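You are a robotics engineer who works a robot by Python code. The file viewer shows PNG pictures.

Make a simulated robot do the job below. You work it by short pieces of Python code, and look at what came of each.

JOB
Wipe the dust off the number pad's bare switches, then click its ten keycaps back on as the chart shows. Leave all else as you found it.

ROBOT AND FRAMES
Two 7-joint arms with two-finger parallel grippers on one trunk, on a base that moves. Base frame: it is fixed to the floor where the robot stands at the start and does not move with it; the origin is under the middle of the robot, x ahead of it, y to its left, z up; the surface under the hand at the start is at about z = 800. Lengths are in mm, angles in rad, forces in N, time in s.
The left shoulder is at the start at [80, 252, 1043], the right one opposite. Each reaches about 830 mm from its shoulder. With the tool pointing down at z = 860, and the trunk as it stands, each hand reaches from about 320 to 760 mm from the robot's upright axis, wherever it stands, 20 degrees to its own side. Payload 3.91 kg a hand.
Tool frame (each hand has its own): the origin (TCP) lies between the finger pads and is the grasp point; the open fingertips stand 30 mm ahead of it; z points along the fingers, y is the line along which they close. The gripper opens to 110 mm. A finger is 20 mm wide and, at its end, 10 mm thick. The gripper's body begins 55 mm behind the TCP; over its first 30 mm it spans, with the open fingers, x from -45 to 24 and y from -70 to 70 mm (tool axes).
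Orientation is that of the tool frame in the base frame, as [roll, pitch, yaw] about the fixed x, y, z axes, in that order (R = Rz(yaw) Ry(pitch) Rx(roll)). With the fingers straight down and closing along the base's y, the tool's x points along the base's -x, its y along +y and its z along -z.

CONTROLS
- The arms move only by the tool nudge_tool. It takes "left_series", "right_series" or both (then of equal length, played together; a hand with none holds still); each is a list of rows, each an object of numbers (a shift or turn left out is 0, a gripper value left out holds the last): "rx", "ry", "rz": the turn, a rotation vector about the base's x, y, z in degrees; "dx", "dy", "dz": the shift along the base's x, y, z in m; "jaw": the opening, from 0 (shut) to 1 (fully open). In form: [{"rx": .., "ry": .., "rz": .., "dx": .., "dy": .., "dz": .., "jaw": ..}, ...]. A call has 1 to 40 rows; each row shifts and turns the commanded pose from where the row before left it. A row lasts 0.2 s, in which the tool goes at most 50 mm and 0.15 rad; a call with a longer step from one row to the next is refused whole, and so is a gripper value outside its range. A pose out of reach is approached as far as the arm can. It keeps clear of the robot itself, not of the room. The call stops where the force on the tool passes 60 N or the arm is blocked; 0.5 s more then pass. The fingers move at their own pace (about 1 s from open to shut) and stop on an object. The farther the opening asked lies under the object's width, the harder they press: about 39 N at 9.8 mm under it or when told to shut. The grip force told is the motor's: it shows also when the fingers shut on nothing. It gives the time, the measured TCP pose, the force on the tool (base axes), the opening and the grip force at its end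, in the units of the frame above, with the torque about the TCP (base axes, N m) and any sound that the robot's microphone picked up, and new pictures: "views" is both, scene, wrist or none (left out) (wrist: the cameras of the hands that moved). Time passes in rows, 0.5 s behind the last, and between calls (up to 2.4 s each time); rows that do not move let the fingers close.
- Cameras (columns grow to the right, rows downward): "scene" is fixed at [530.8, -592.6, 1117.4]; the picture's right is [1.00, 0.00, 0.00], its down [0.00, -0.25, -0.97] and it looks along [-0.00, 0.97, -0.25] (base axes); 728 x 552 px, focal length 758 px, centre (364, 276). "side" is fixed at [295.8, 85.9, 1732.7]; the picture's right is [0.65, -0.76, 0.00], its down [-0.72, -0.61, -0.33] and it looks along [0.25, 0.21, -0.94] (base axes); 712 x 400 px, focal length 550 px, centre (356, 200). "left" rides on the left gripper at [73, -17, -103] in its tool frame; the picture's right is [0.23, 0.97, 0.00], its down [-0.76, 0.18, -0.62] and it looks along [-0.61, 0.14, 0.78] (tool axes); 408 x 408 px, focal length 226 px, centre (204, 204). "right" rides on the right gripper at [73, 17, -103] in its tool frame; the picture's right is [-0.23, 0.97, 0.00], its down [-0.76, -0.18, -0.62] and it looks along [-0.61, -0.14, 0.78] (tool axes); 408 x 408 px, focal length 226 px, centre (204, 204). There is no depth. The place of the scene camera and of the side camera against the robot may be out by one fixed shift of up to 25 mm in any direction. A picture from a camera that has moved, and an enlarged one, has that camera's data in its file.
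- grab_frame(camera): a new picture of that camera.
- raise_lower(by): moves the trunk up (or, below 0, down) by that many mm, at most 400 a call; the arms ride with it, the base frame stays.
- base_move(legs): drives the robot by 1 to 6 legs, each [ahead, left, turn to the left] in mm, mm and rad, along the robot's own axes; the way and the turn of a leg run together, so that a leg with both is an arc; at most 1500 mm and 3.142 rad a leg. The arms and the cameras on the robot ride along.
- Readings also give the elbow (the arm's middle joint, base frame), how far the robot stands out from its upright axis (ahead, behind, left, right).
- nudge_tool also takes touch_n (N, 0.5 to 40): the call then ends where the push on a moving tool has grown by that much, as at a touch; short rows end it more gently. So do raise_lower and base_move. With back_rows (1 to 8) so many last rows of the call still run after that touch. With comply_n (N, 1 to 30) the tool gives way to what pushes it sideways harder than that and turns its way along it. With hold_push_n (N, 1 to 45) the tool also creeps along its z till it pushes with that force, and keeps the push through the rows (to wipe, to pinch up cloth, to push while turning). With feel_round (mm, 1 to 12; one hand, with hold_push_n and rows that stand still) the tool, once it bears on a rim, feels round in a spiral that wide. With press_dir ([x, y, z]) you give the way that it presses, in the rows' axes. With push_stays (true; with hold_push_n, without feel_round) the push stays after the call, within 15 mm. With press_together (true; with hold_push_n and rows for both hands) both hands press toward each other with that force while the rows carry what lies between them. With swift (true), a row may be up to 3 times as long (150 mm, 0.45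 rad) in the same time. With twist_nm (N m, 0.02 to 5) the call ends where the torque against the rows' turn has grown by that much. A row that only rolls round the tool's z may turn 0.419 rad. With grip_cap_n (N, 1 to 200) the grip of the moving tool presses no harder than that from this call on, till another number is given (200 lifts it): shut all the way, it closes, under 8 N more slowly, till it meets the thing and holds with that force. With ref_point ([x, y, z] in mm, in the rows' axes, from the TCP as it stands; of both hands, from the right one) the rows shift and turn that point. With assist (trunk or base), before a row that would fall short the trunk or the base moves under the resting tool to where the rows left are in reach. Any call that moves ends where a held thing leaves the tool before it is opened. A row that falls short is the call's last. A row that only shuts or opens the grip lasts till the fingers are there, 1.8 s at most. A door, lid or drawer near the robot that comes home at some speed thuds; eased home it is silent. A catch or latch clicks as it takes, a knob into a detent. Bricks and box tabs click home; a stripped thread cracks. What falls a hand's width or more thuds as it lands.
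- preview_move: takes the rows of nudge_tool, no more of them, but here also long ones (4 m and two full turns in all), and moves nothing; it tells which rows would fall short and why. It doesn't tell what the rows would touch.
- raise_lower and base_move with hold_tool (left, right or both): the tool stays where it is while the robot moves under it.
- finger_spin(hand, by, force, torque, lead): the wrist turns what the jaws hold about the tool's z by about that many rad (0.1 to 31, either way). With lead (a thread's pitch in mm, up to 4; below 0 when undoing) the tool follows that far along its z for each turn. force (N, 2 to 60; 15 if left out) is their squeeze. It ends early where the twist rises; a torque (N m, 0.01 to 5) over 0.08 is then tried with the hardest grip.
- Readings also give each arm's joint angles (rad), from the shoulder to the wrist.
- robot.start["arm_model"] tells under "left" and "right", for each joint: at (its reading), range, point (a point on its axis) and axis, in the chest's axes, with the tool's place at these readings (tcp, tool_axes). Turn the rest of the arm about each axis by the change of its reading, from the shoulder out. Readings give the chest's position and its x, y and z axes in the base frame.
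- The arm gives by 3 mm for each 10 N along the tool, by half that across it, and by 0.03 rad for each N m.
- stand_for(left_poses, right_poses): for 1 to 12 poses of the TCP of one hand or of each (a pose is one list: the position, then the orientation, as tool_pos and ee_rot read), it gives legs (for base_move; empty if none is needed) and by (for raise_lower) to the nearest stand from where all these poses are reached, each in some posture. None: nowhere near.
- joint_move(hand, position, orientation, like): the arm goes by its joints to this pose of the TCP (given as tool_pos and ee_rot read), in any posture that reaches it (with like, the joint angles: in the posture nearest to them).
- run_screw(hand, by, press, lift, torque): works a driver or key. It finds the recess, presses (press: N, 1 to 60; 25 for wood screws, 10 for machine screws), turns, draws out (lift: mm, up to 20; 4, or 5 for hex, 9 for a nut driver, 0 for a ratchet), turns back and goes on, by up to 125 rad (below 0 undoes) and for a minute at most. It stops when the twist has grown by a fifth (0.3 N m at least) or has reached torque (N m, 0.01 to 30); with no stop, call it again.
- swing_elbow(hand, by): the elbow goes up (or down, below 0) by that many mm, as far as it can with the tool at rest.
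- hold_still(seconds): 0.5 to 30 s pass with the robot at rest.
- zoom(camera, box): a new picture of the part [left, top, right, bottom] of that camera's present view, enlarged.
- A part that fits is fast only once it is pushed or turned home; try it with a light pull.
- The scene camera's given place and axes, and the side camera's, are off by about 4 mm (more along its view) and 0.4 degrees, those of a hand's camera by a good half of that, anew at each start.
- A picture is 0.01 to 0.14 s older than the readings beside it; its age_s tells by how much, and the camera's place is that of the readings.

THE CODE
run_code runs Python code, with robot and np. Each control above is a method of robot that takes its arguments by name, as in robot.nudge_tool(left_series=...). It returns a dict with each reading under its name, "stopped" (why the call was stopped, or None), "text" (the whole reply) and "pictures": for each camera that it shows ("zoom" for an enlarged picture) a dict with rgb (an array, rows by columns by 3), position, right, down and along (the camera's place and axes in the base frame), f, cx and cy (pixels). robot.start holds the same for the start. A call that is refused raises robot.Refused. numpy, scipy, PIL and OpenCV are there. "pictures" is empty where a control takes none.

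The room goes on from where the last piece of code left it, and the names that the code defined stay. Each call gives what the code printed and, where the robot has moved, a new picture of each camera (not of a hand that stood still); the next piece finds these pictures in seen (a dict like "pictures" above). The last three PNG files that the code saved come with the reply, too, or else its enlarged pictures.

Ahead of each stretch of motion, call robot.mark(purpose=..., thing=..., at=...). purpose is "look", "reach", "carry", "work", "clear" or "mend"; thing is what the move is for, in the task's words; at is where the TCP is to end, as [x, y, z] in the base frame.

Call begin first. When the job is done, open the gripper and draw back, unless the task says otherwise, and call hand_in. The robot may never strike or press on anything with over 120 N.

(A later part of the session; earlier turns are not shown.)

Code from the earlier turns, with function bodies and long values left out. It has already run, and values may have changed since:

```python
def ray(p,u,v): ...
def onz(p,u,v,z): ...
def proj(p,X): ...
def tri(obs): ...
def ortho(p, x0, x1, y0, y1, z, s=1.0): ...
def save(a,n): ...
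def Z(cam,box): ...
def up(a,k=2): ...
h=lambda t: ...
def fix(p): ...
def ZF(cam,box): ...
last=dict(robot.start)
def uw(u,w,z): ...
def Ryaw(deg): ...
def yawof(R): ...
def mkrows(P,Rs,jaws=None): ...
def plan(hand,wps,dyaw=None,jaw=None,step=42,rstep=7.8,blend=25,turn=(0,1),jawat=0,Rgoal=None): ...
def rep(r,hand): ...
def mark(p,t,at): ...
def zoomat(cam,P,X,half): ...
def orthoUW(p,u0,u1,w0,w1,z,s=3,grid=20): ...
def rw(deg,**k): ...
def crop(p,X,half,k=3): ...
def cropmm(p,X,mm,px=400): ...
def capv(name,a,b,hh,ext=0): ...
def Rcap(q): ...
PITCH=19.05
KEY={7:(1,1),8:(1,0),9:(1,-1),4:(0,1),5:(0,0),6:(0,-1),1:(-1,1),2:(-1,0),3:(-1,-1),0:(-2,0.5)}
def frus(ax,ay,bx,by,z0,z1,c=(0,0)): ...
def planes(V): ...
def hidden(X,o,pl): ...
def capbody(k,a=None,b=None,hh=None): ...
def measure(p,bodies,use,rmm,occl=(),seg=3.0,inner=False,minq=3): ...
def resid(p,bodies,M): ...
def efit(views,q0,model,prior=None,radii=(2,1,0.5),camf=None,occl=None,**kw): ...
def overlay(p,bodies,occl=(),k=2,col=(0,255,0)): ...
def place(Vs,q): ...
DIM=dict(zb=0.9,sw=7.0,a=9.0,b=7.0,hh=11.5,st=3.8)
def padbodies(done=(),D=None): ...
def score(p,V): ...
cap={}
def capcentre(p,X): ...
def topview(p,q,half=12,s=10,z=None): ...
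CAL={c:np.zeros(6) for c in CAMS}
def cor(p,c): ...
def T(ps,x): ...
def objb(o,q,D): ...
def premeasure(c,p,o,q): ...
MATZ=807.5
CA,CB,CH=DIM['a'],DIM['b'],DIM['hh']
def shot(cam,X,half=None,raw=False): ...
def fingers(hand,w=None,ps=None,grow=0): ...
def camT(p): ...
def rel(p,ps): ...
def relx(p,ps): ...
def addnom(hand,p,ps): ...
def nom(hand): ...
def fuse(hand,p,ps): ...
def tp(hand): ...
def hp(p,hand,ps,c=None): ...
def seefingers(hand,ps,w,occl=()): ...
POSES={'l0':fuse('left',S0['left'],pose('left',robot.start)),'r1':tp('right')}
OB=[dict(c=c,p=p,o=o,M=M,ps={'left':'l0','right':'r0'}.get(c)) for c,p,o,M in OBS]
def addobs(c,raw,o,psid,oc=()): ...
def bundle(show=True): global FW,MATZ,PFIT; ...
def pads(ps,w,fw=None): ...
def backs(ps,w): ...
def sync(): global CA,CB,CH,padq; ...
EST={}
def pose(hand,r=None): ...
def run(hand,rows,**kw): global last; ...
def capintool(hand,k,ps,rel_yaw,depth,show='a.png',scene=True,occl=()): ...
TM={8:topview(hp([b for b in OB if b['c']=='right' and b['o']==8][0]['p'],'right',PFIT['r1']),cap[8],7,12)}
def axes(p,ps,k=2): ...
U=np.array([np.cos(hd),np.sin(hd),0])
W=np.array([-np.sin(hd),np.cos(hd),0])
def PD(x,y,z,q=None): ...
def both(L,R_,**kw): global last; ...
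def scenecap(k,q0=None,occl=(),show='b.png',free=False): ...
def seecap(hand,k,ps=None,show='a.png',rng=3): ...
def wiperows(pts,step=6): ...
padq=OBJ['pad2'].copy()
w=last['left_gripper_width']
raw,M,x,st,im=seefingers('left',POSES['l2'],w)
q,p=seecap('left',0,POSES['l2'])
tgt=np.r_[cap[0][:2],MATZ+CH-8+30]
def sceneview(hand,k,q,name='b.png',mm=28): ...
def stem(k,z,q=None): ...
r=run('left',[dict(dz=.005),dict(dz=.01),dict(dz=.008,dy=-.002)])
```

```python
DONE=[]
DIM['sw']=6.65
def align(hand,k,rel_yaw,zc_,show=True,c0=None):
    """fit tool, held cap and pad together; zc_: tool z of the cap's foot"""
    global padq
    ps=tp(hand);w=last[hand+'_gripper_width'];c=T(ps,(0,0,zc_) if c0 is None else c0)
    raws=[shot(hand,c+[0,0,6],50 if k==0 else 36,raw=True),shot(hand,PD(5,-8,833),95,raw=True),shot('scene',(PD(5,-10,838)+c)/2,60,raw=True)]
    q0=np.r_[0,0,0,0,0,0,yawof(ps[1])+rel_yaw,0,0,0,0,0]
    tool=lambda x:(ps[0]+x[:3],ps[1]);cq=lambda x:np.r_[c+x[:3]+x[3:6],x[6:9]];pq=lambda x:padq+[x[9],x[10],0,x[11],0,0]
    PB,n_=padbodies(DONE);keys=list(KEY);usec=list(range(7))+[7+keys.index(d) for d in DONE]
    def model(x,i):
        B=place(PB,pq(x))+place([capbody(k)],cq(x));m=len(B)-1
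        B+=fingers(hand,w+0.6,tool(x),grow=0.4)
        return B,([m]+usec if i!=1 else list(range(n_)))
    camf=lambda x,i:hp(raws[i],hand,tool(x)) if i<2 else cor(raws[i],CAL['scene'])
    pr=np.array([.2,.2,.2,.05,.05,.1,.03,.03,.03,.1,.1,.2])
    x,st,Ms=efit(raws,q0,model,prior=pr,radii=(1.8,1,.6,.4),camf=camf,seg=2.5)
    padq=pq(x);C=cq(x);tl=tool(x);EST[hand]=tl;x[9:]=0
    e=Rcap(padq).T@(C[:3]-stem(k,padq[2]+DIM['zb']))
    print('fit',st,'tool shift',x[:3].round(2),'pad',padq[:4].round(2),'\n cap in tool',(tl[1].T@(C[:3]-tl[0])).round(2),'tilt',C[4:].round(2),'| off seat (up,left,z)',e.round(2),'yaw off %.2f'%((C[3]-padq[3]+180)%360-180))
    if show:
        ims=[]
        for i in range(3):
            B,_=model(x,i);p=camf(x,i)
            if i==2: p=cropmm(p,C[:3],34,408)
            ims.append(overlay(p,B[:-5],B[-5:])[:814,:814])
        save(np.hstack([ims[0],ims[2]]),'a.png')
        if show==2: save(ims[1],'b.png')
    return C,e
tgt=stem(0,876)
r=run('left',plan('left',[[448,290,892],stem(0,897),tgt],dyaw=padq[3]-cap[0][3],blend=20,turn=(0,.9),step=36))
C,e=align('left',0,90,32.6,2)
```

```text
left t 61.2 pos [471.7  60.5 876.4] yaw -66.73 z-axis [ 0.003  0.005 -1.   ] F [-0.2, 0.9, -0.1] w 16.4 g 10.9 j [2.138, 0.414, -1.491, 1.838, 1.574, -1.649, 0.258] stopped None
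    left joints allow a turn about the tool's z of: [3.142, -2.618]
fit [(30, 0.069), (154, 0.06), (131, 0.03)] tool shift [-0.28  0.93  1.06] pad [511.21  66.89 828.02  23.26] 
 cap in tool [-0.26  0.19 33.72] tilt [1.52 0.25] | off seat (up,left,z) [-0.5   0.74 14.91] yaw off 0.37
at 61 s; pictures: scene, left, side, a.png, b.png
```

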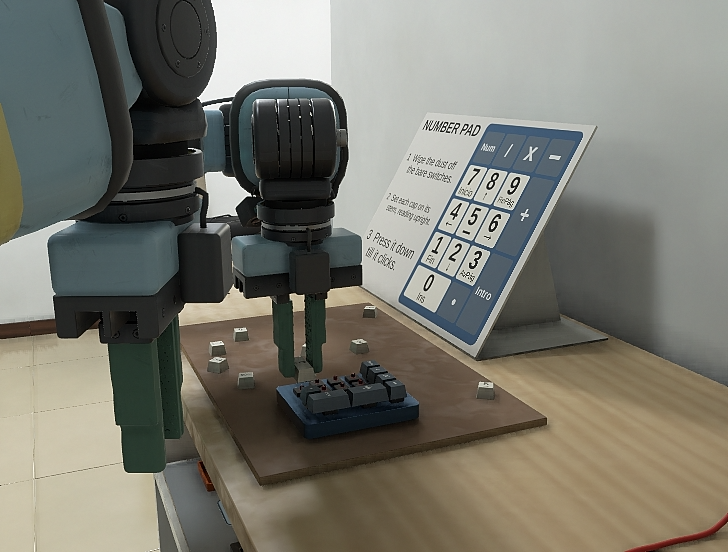

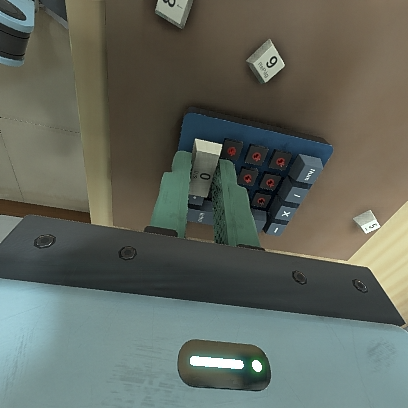

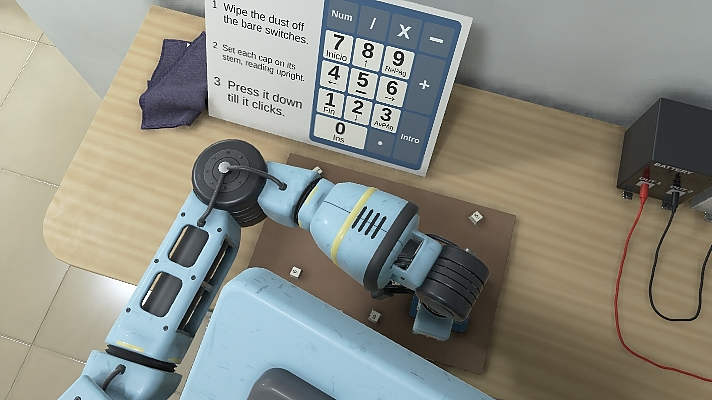

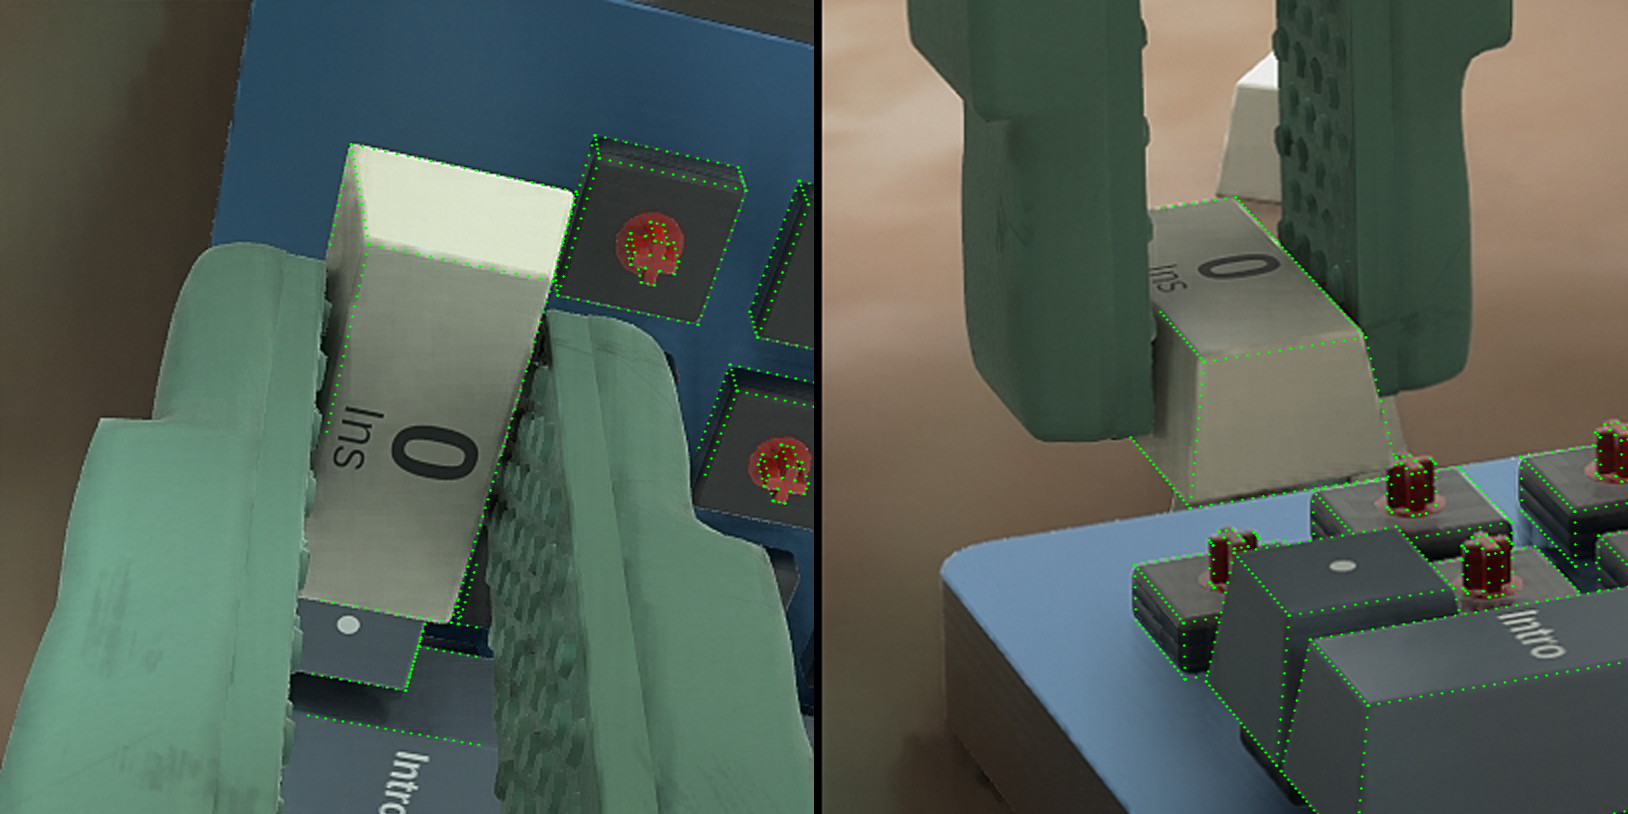

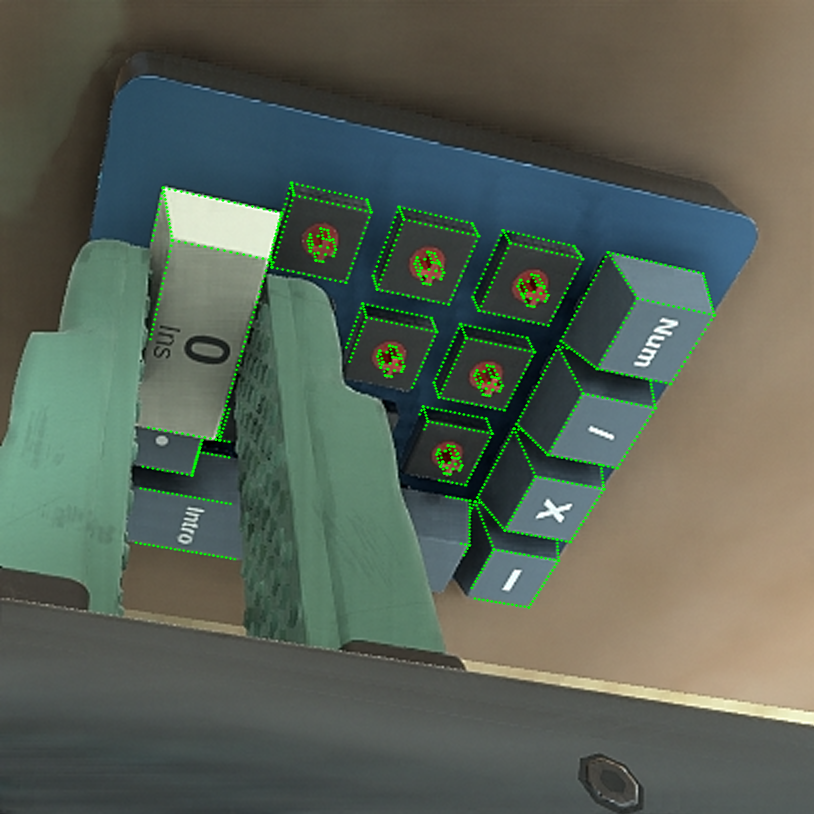

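```python
def lower(e,zto,dyaw=0,prof=(.4,.35,.25),lat=(.7,.3,0)):
    d=Rcap(padq)@np.array([-e[0],-e[1],0]);dz=zto-e[2]
    return [dict(dx=float(d[0]*a/1000),dy=float(d[1]*a/1000),dz=float(dz*b/1000),rz=float(dyaw*a)) for a,b in zip(lat,prof)]
r=run('left',lower(e,4.8,-0.3))
C,e=align('left',0,90,33.2)
```

```text
left t 62.2 pos [473.2  59.8 867.4] yaw -67.30 z-axis [ 0.003  0.005 -1.   ] F [0.4, 0.7, 0.5] w 16.4 g 10.5 j [2.121, 0.414, -1.499, 1.834, 1.557, -1.637, 0.244] stopped None
    left joints allow a turn about the tool's z of: [3.142, -2.618]
fit [(30, 0.025), (157, 0.055), (129, 0.028)] tool shift [-0.22  0.93  0.44] pad [511.21  66.89 828.02  23.27] 
 cap in tool [-0.23  0.06 33.44] tilt [0.63 0.35] | off seat (up,left,z) [ 0.34 -0.05  5.6 ] yaw off -0.51
at 62 s; pictures: scene, left, side, a.png
```

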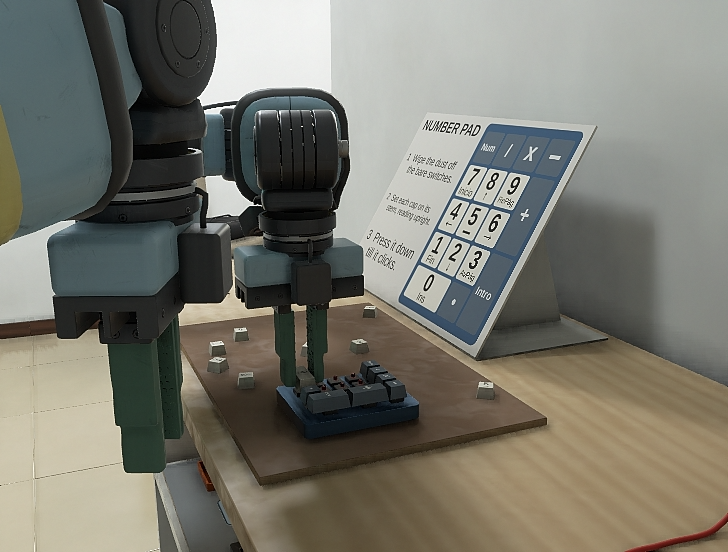

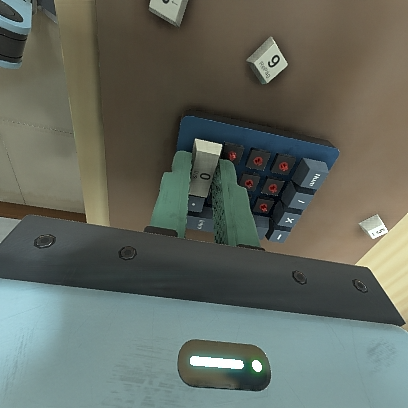

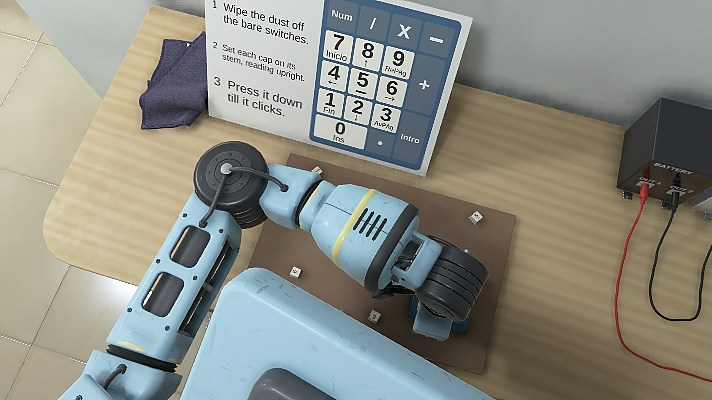

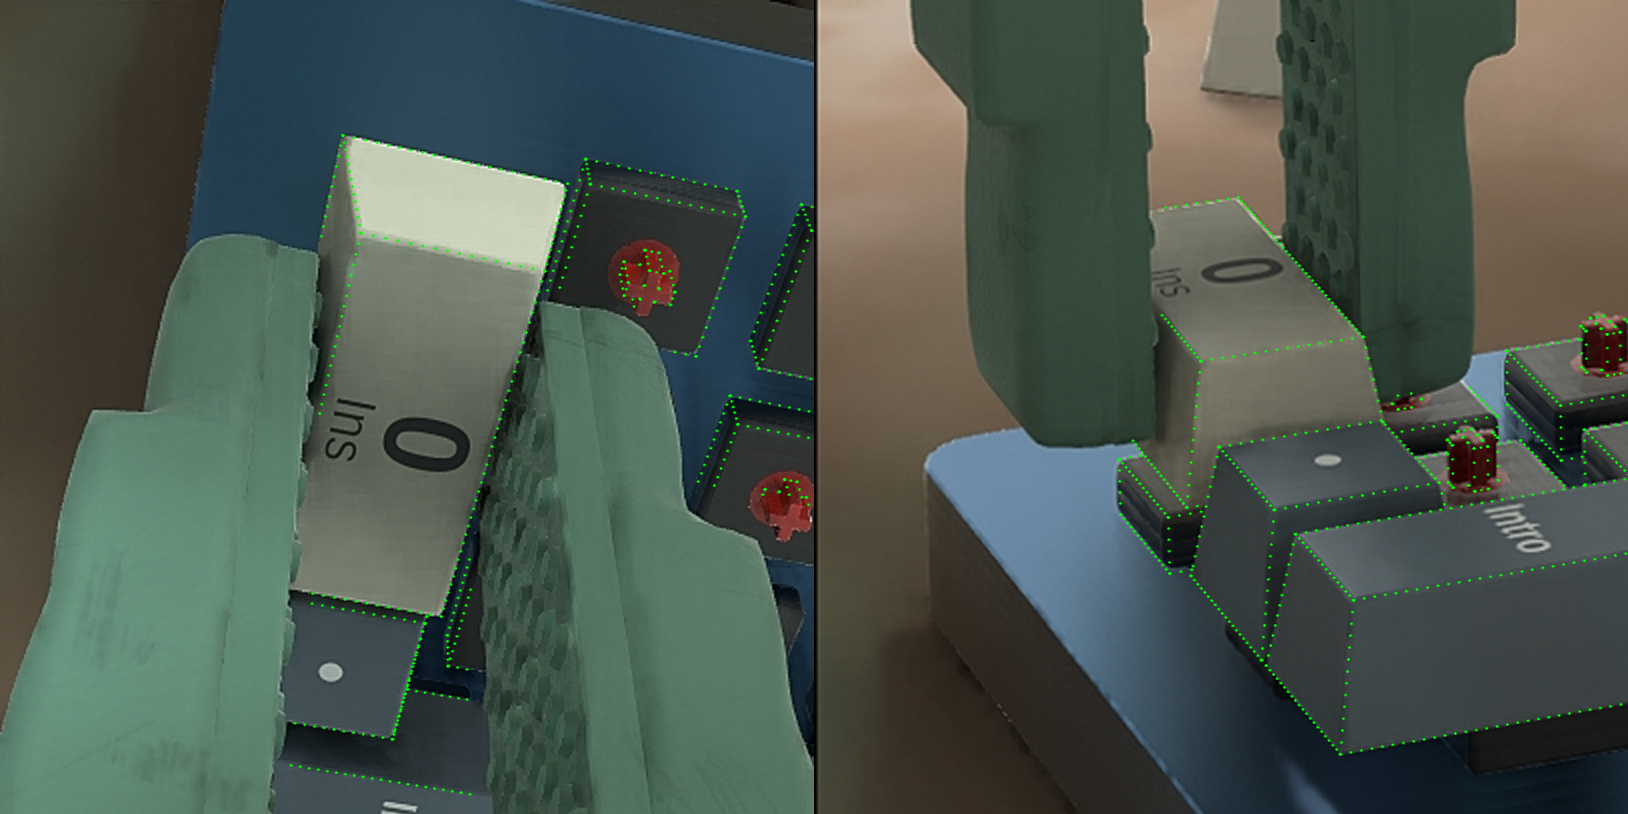

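```python
r=run('left',lower(e,-0.6,0.3,prof=[1/8]*8,lat=[.6,.4]+[0]*6),touch_n=2.5)
C,e=align('left',0,90,33.2)
```

```text
left t 64.0 pos [473.6  60.3 863.3] yaw -66.78 z-axis [ 0.001  0.002 -1.   ] F [-0.4, -0.6, -0.5] w 16.4 g 10.6 j [2.114, 0.414, -1.503, 1.834, 1.548, -1.634, 0.253] stopped stopped in row 7 (left hand): the force on the tool changed by as much as was asked; the commanded pose now lies on the row's line, as far along as the tool got
    left joints allow a turn about the tool's z of: [3.142, -2.793] | stopped in row 7 (left hand): the force on the tool changed by as much as was asked; the commanded pose now lies on the row's line, as far along as the tool got
fit [(29, 0.02), (152, 0.075), (127, 0.03)] tool shift [-0.69 -0.05  1.12] pad [511.2   66.87 828.02  23.29] 
 cap in tool [-0.28 -0.06 33.49] tilt [0.33 1.09] | off seat (up,left,z) [-0.01  0.04  2.07] yaw off -0.24
at 64 s; pictures: scene, left, side, a.png
```

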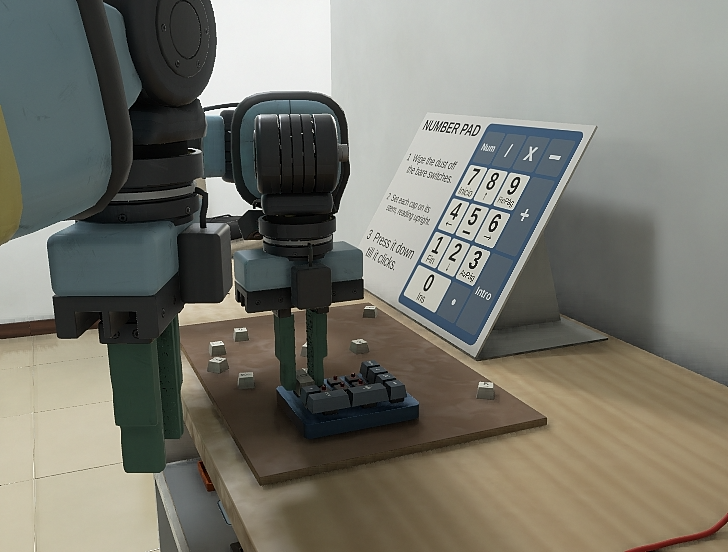

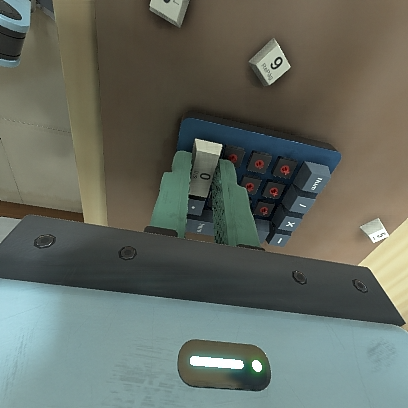

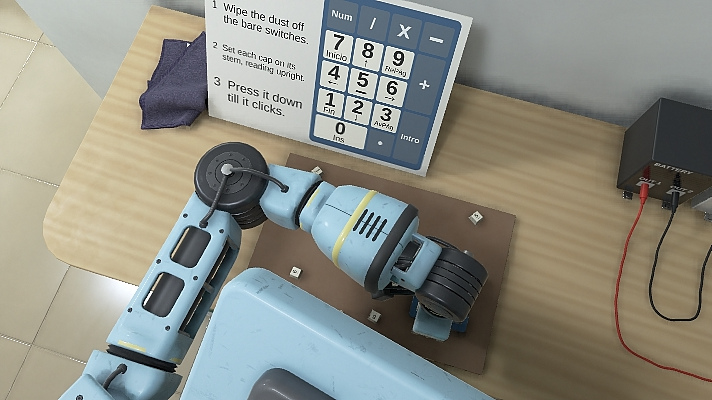

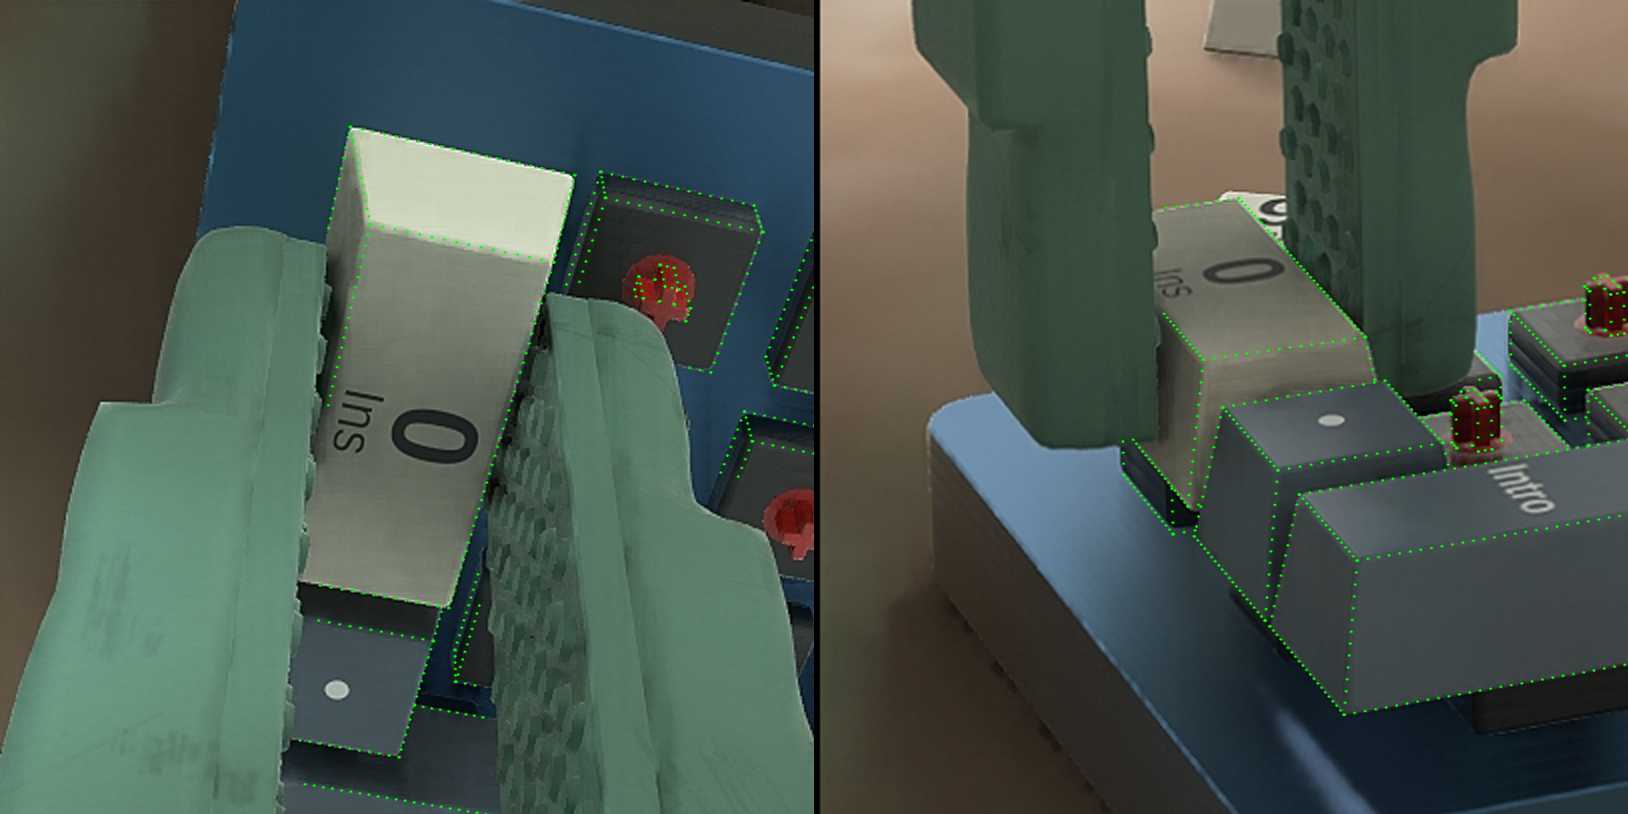

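```python
mark('work','keycap 0',stem(0,861.5))
r=run('left',[dict(dz=-.001)]*7,touch_n=16)
C,e=align('left',0,90,33.2)
```

```text
left t 65.7 pos [471.4  60.4 862. ] yaw -66.84 z-axis [ 0.011  0.007 -1.   ] F [-1.9, 1.6, 11.9] w 16.4 g 10.8 j [2.112, 0.412, -1.504, 1.838, 1.539, -1.632, 0.257] stopped None
    left joints allow a turn about the tool's z of: [3.142, -2.793]
fit [(31, 0.018), (156, 0.059), (124, 0.033)] tool shift [0.06 0.37 1.22] pad [511.23  66.61 828.02  23.24] 
 cap in tool [-0.27 -0.03 33.42] tilt [0.18 0.41] | off seat (up,left,z) [-0.  -0.1  1.4] yaw off -0.18
at 66 s; pictures: scene, side, a.png
```

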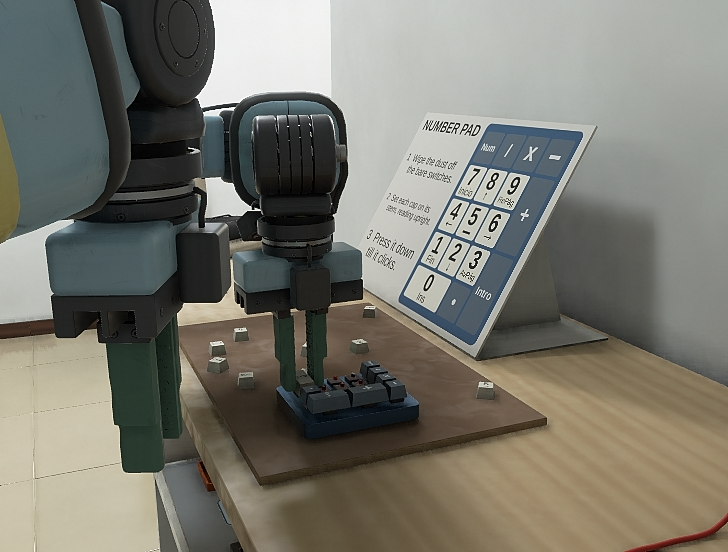

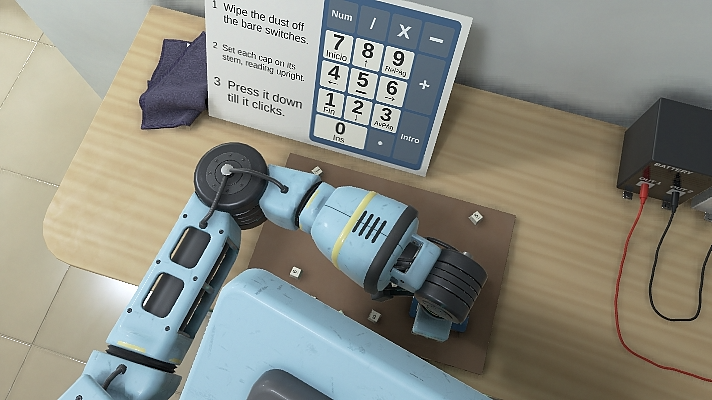

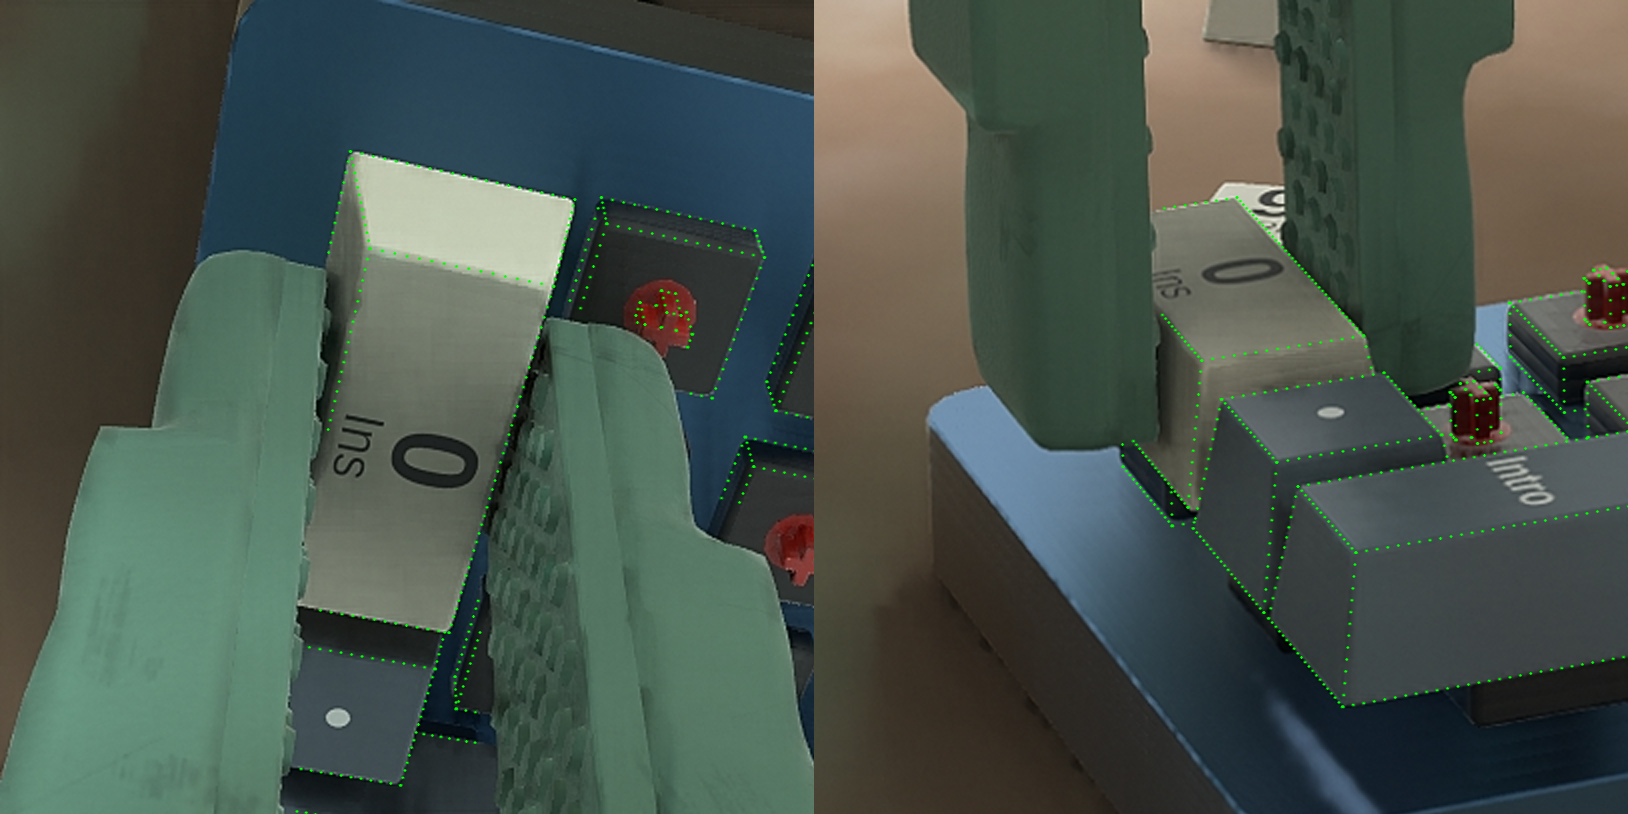

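```python
r=run('left',[dict(dz=-.0012)]*5,touch_n=14)
C,e=align('left',0,90,33.2)
```

```text
left t 66.9 pos [471.2  60.4 861.8] yaw -66.73 z-axis [ 0.018  0.007 -1.   ] F [-3.2, 2.7, 22.2] w 16.4 g 10.6 j [2.112, 0.412, -1.504, 1.84, 1.532, -1.632, 0.258] stopped None
    left joints allow a turn about the tool's z of: [3.142, -2.793]
fit [(31, 0.026), (155, 0.051), (124, 0.029)] tool shift [0.07 0.01 0.99] pad [511.23  66.57 828.02  23.31] 
 cap in tool [-0.29 -0.05 33.44] tilt [-0.15  0.13] | off seat (up,left,z) [ 0.01 -0.16  1.22] yaw off -0.17
at 67 s; pictures: scene, side, a.png
```

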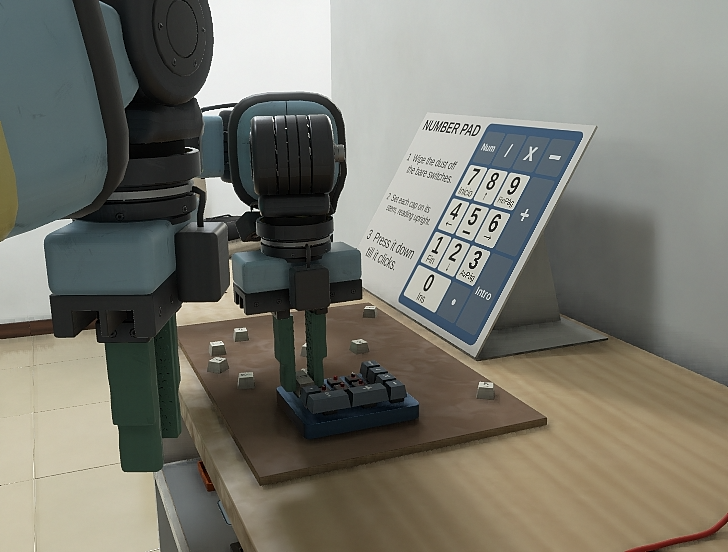

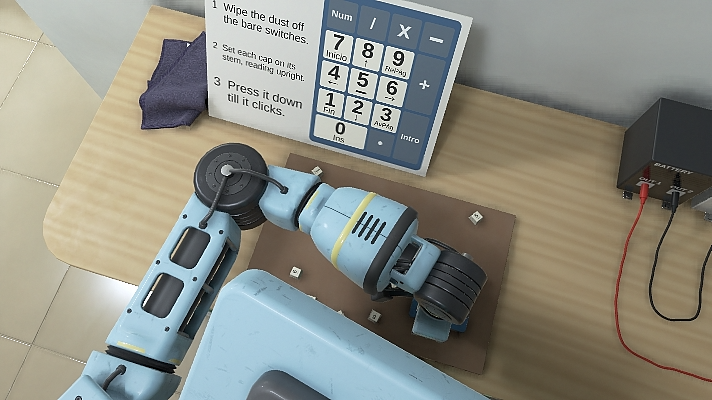

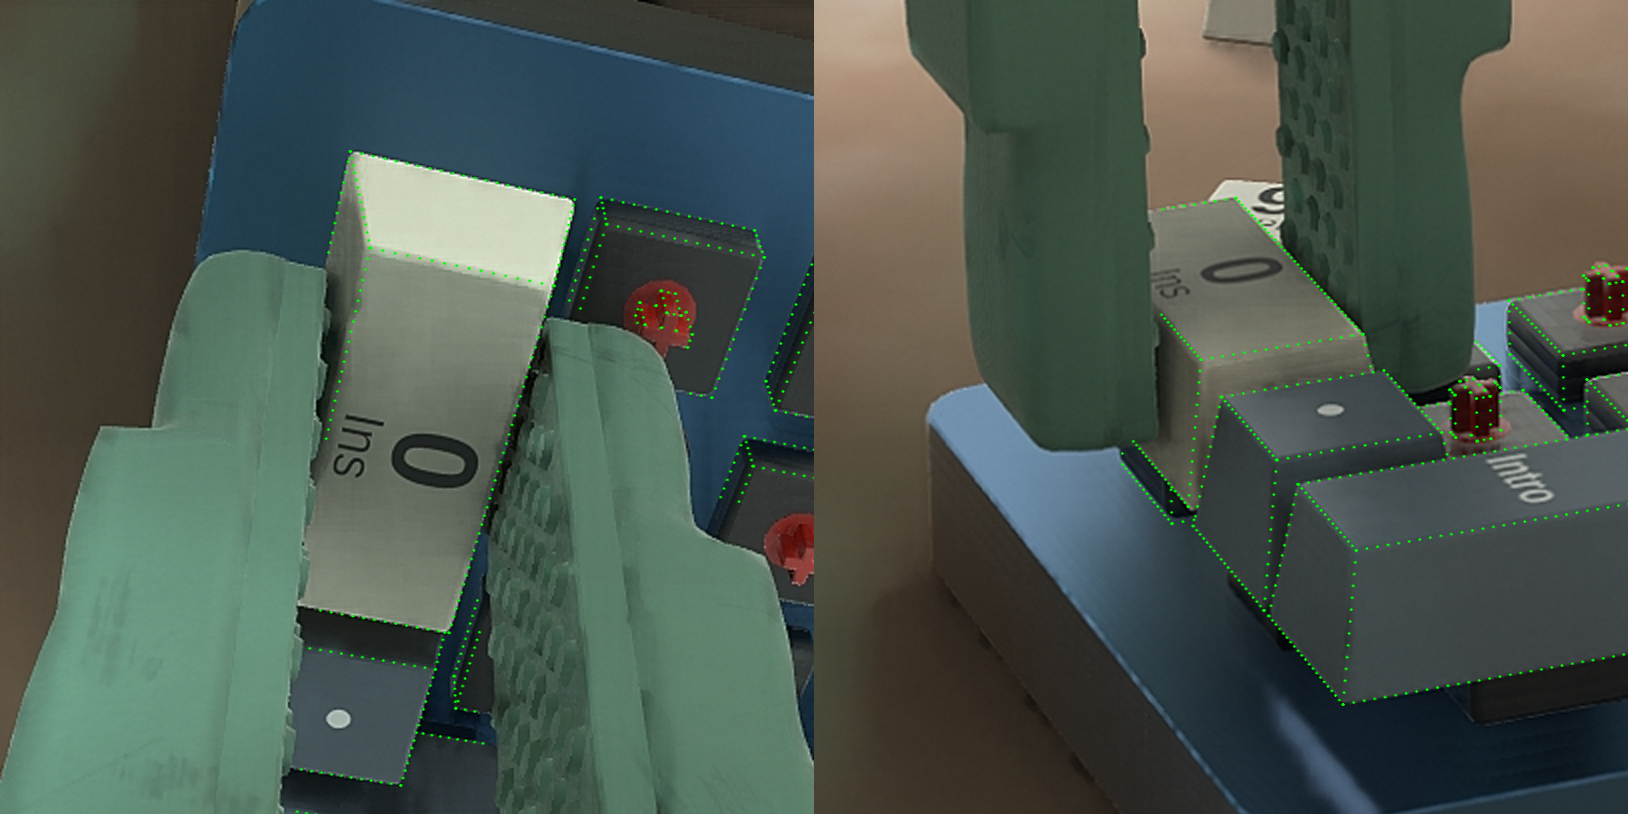

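```python
def where(hand):
    F=np.array(last[hand+'_ft_force']);Tq=np.array(last[hand+'_wrist_torque'])*1000
    Tq=Tq-np.cross([0,0,-31],F);c=np.array([-Tq[1]/F[2],Tq[0]/F[2],0]);print('F',F,'torque',last[hand+'_wrist_torque'],'bears at (up,left)',round(c@U,1),round(c@W,1))
where('left')
p=shot('scene',PD(-20,5,833),40);save(up(np.clip(p['rgb']*1.6,0,255).astype(np.uint8)),'a.png')
```

```text
F [-3.2  2.7 22.2] torque [0.24, -0.24, -0.03] bears at (up,left) 16.8 0.4
at 67 s; pictures: a.png
```

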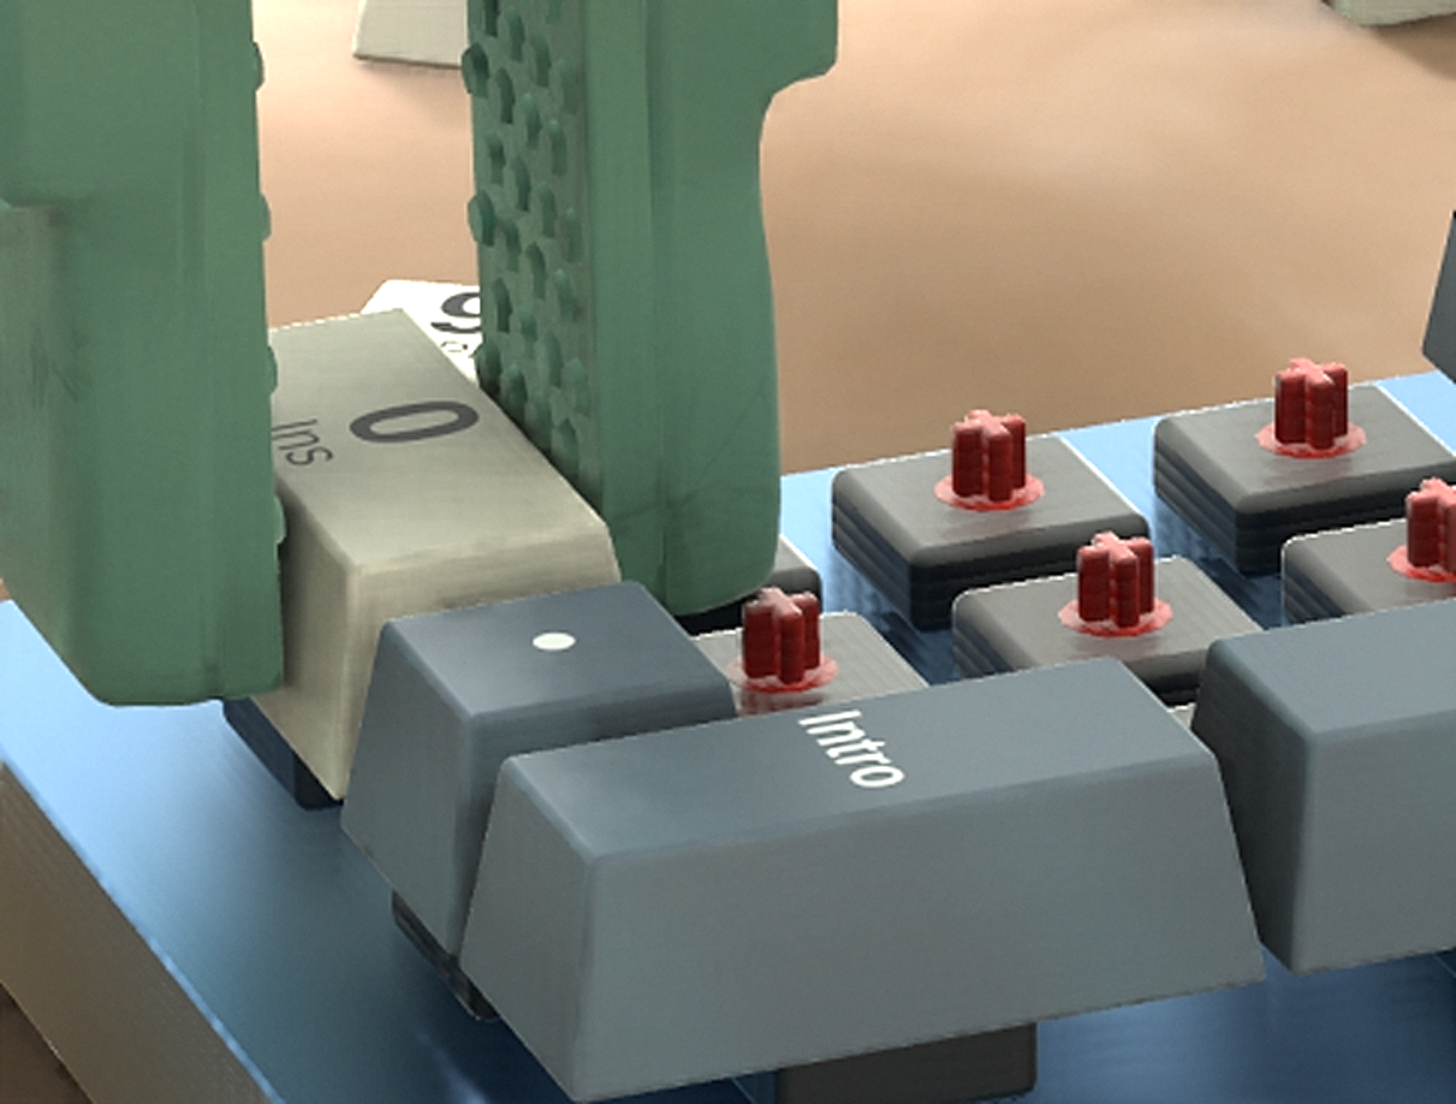

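```python
mark('mend','keycap 0',stem(0,867))
r=run('left',[dict(dz=.007),dict(dz=.006),{},dict(jaw=21/110),dict(dz=.004)])
def seated(k,hand='left',z0=0.5,show='a.png',others=None):
    """pose of a cap on the pad, not held"""
    global padq
    ps=tp(hand);w=last[hand+'_gripper_width'];c=stem(k,padq[2]+DIM['zb']+z0)
    raws=[shot(hand,c+[0,0,6],50 if k==0 else 40,raw=True),shot(hand,PD(5,-8,833),95,raw=True),shot('scene',PD(0,-8,836),60,raw=True)]
    q0=np.r_[0,0,0,0,0,0,padq[3],0,0,0,0,0]
    tool=lambda x:(ps[0]+x[:3],ps[1]);cq=lambda x:np.r_[c+x[3:6],x[6:9]];pq=lambda x:padq+[x[9],x[10],0,x[11],0,0]
    dn=[d for d in DONE if d!=k];PB,n_=padbodies(dn);keys=list(KEY);usec=list(range(7))+[7+keys.index(d) for d in dn]
    def model(x,i):
        B=place(PB,pq(x))+place([capbody(k)],cq(x));m=len(B)-1
        B+=fingers(hand,w+0.6,tool(x),grow=0.6)
        return B,([m]+usec if i!=1 else list(range(n_)))
    camf=lambda x,i:hp(raws[i],hand,tool(x)) if i<2 else cor(raws[i],CAL['scene'])
    x,st,Ms=efit(raws,q0,model,prior=np.array([.2,.2,.2,.05,.05,.05,.03,.03,.03,.1,.1,.2]),radii=(1.8,1,.6,.4),camf=camf,seg=2.5)
    padq=pq(x);C=cq(x);tl=tool(x);EST[hand]=tl;x[9:]=0
    e=Rcap(padq).T@(C[:3]-stem(k,padq[2]+DIM['zb']))
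    print('fit',st,'tool shift',x[:3].round(2),'tool over stem',(Rcap(padq).T@(T(tl,(0,0,30))-stem(k,0))).round(2),'\n cap',k,'tilt',C[4:].round(2),'off seat',e.round(2),'yaw off %.2f'%(C[3]-padq[3]))
    ims=[]
    for i in (0,2):
        B,_=model(x,i);p=camf(x,i)
        if i==2: p=cropmm(p,C[:3],34,408)
        ims.append(overlay(p,B[:-5],B[-5:])[:814,:814])
    if show: save(np.hstack(ims),show)
    return C,e
C,e=seated(0)
```

```text
left t 68.4 pos [472.1  59.8 867.1] yaw -66.90 z-axis [ 0.005  0.003 -1.   ] F [0.2, 0.1, -0.1] w 21.2 g 0.1 j [2.117, 0.412, -1.494, 1.836, 1.55, -1.644, 0.257] stopped None
    left joints allow a turn about the tool's z of: [3.142, -2.618]
fit [(39, 0.017), (157, 0.07), (150, 0.03)] tool shift [-0.09  1.28 -0.04] tool over stem [  0.11   0.41 837.76] 
 cap 0 tilt [-0.47  1.53] off seat [-0.05 -0.06  1.36] yaw off -0.41
at 68 s; pictures: scene, left, side, a.png
```

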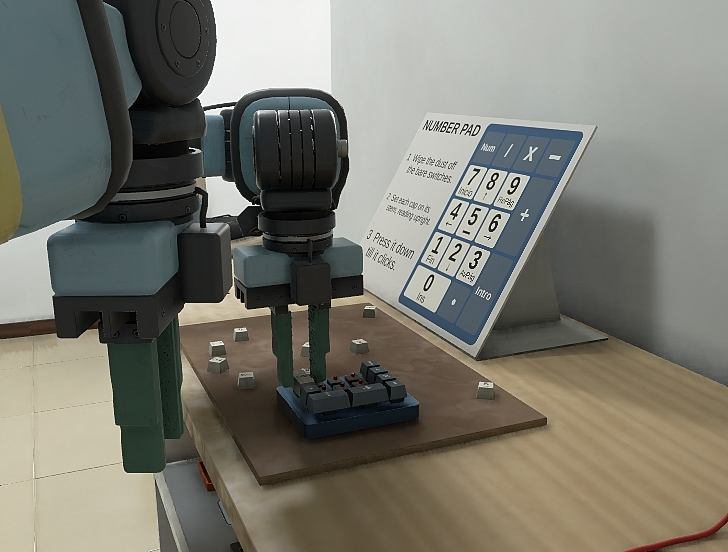

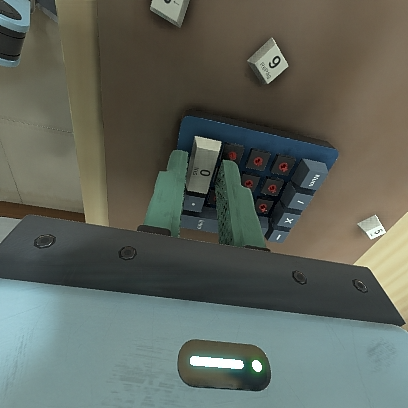

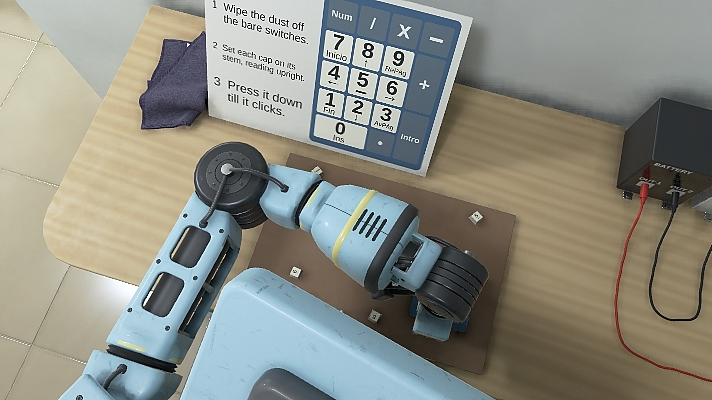

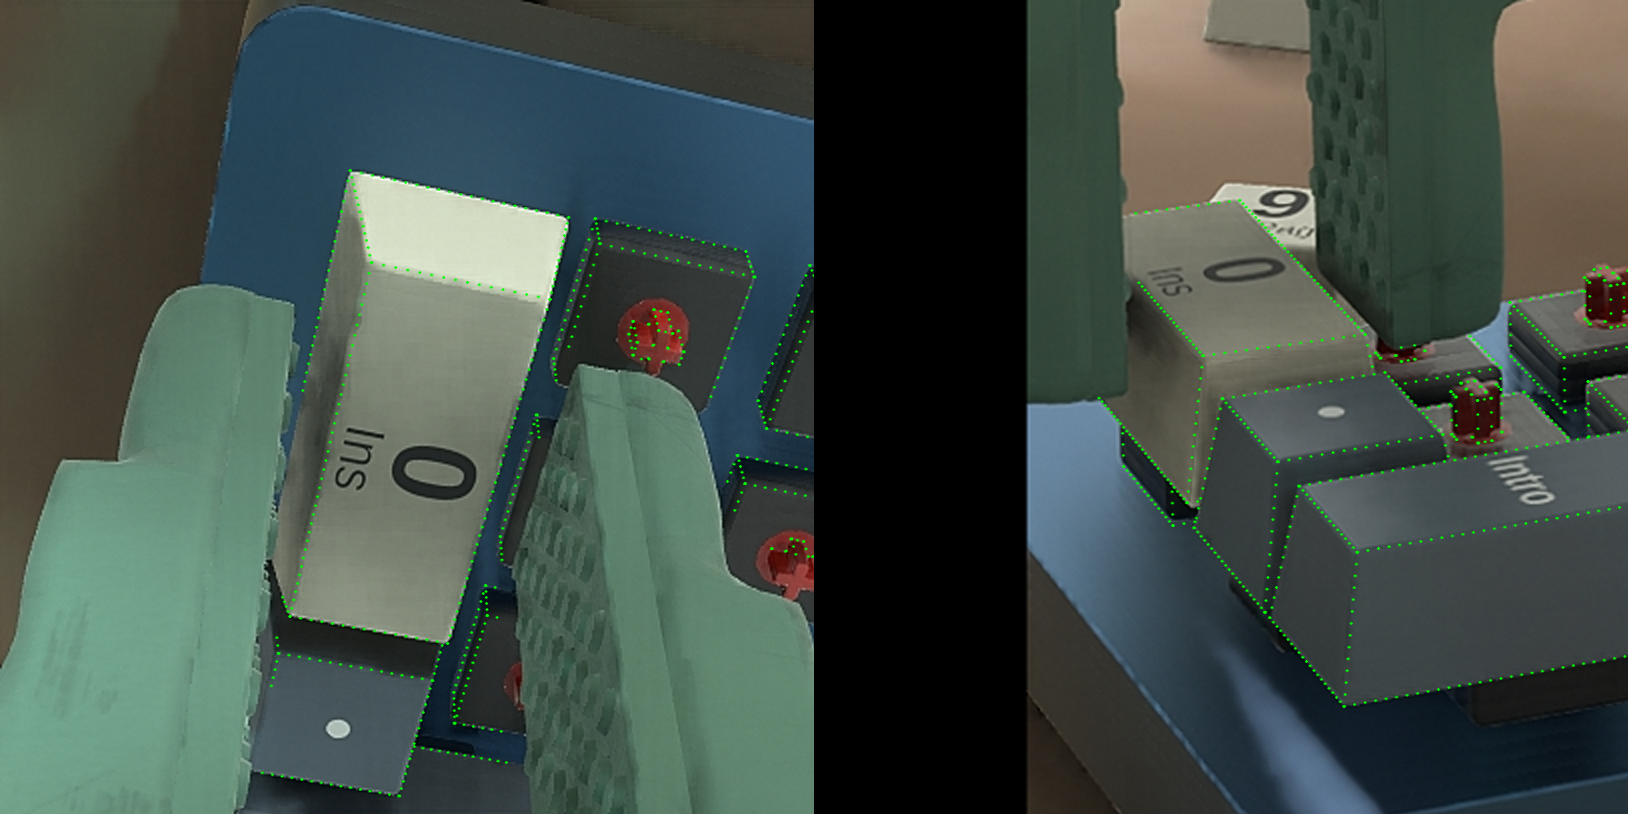

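```python
mark('work','keycap 0',stem(0,866))
r=run('left',[dict(jaw=0)]+[dict(dz=-.0012)]*7,touch_n=20,grip_cap_n=12);where('left')
C,e=seated(0)
```

```text
left t 70.8 pos [472.5  58.7 866.3] yaw -66.90 z-axis [ 0.007  0.002 -1.   ] F [-1.9, 0.7, 11.7] w 14.7 g 11.2 j [2.112, 0.412, -1.494, 1.836, 1.545, -1.642, 0.257] stopped None
    left joints allow a turn about the tool's z of: [3.142, -2.793] | heard: snap
F [-1.9  0.7 11.7] torque [0.07, 0.04, -0.01] bears at (up,left) 3.1 3.1
fit [(25, 0.015), (156, 0.07), (142, 0.026)] tool shift [-0.43  1.1   0.25] tool over stem [ -0.25   0.52 836.69] 
 cap 0 tilt [-0.54  1.37] off seat [-0.33  0.08  0.17] yaw off -0.50
at 71 s; pictures: scene, left, side, a.png
```

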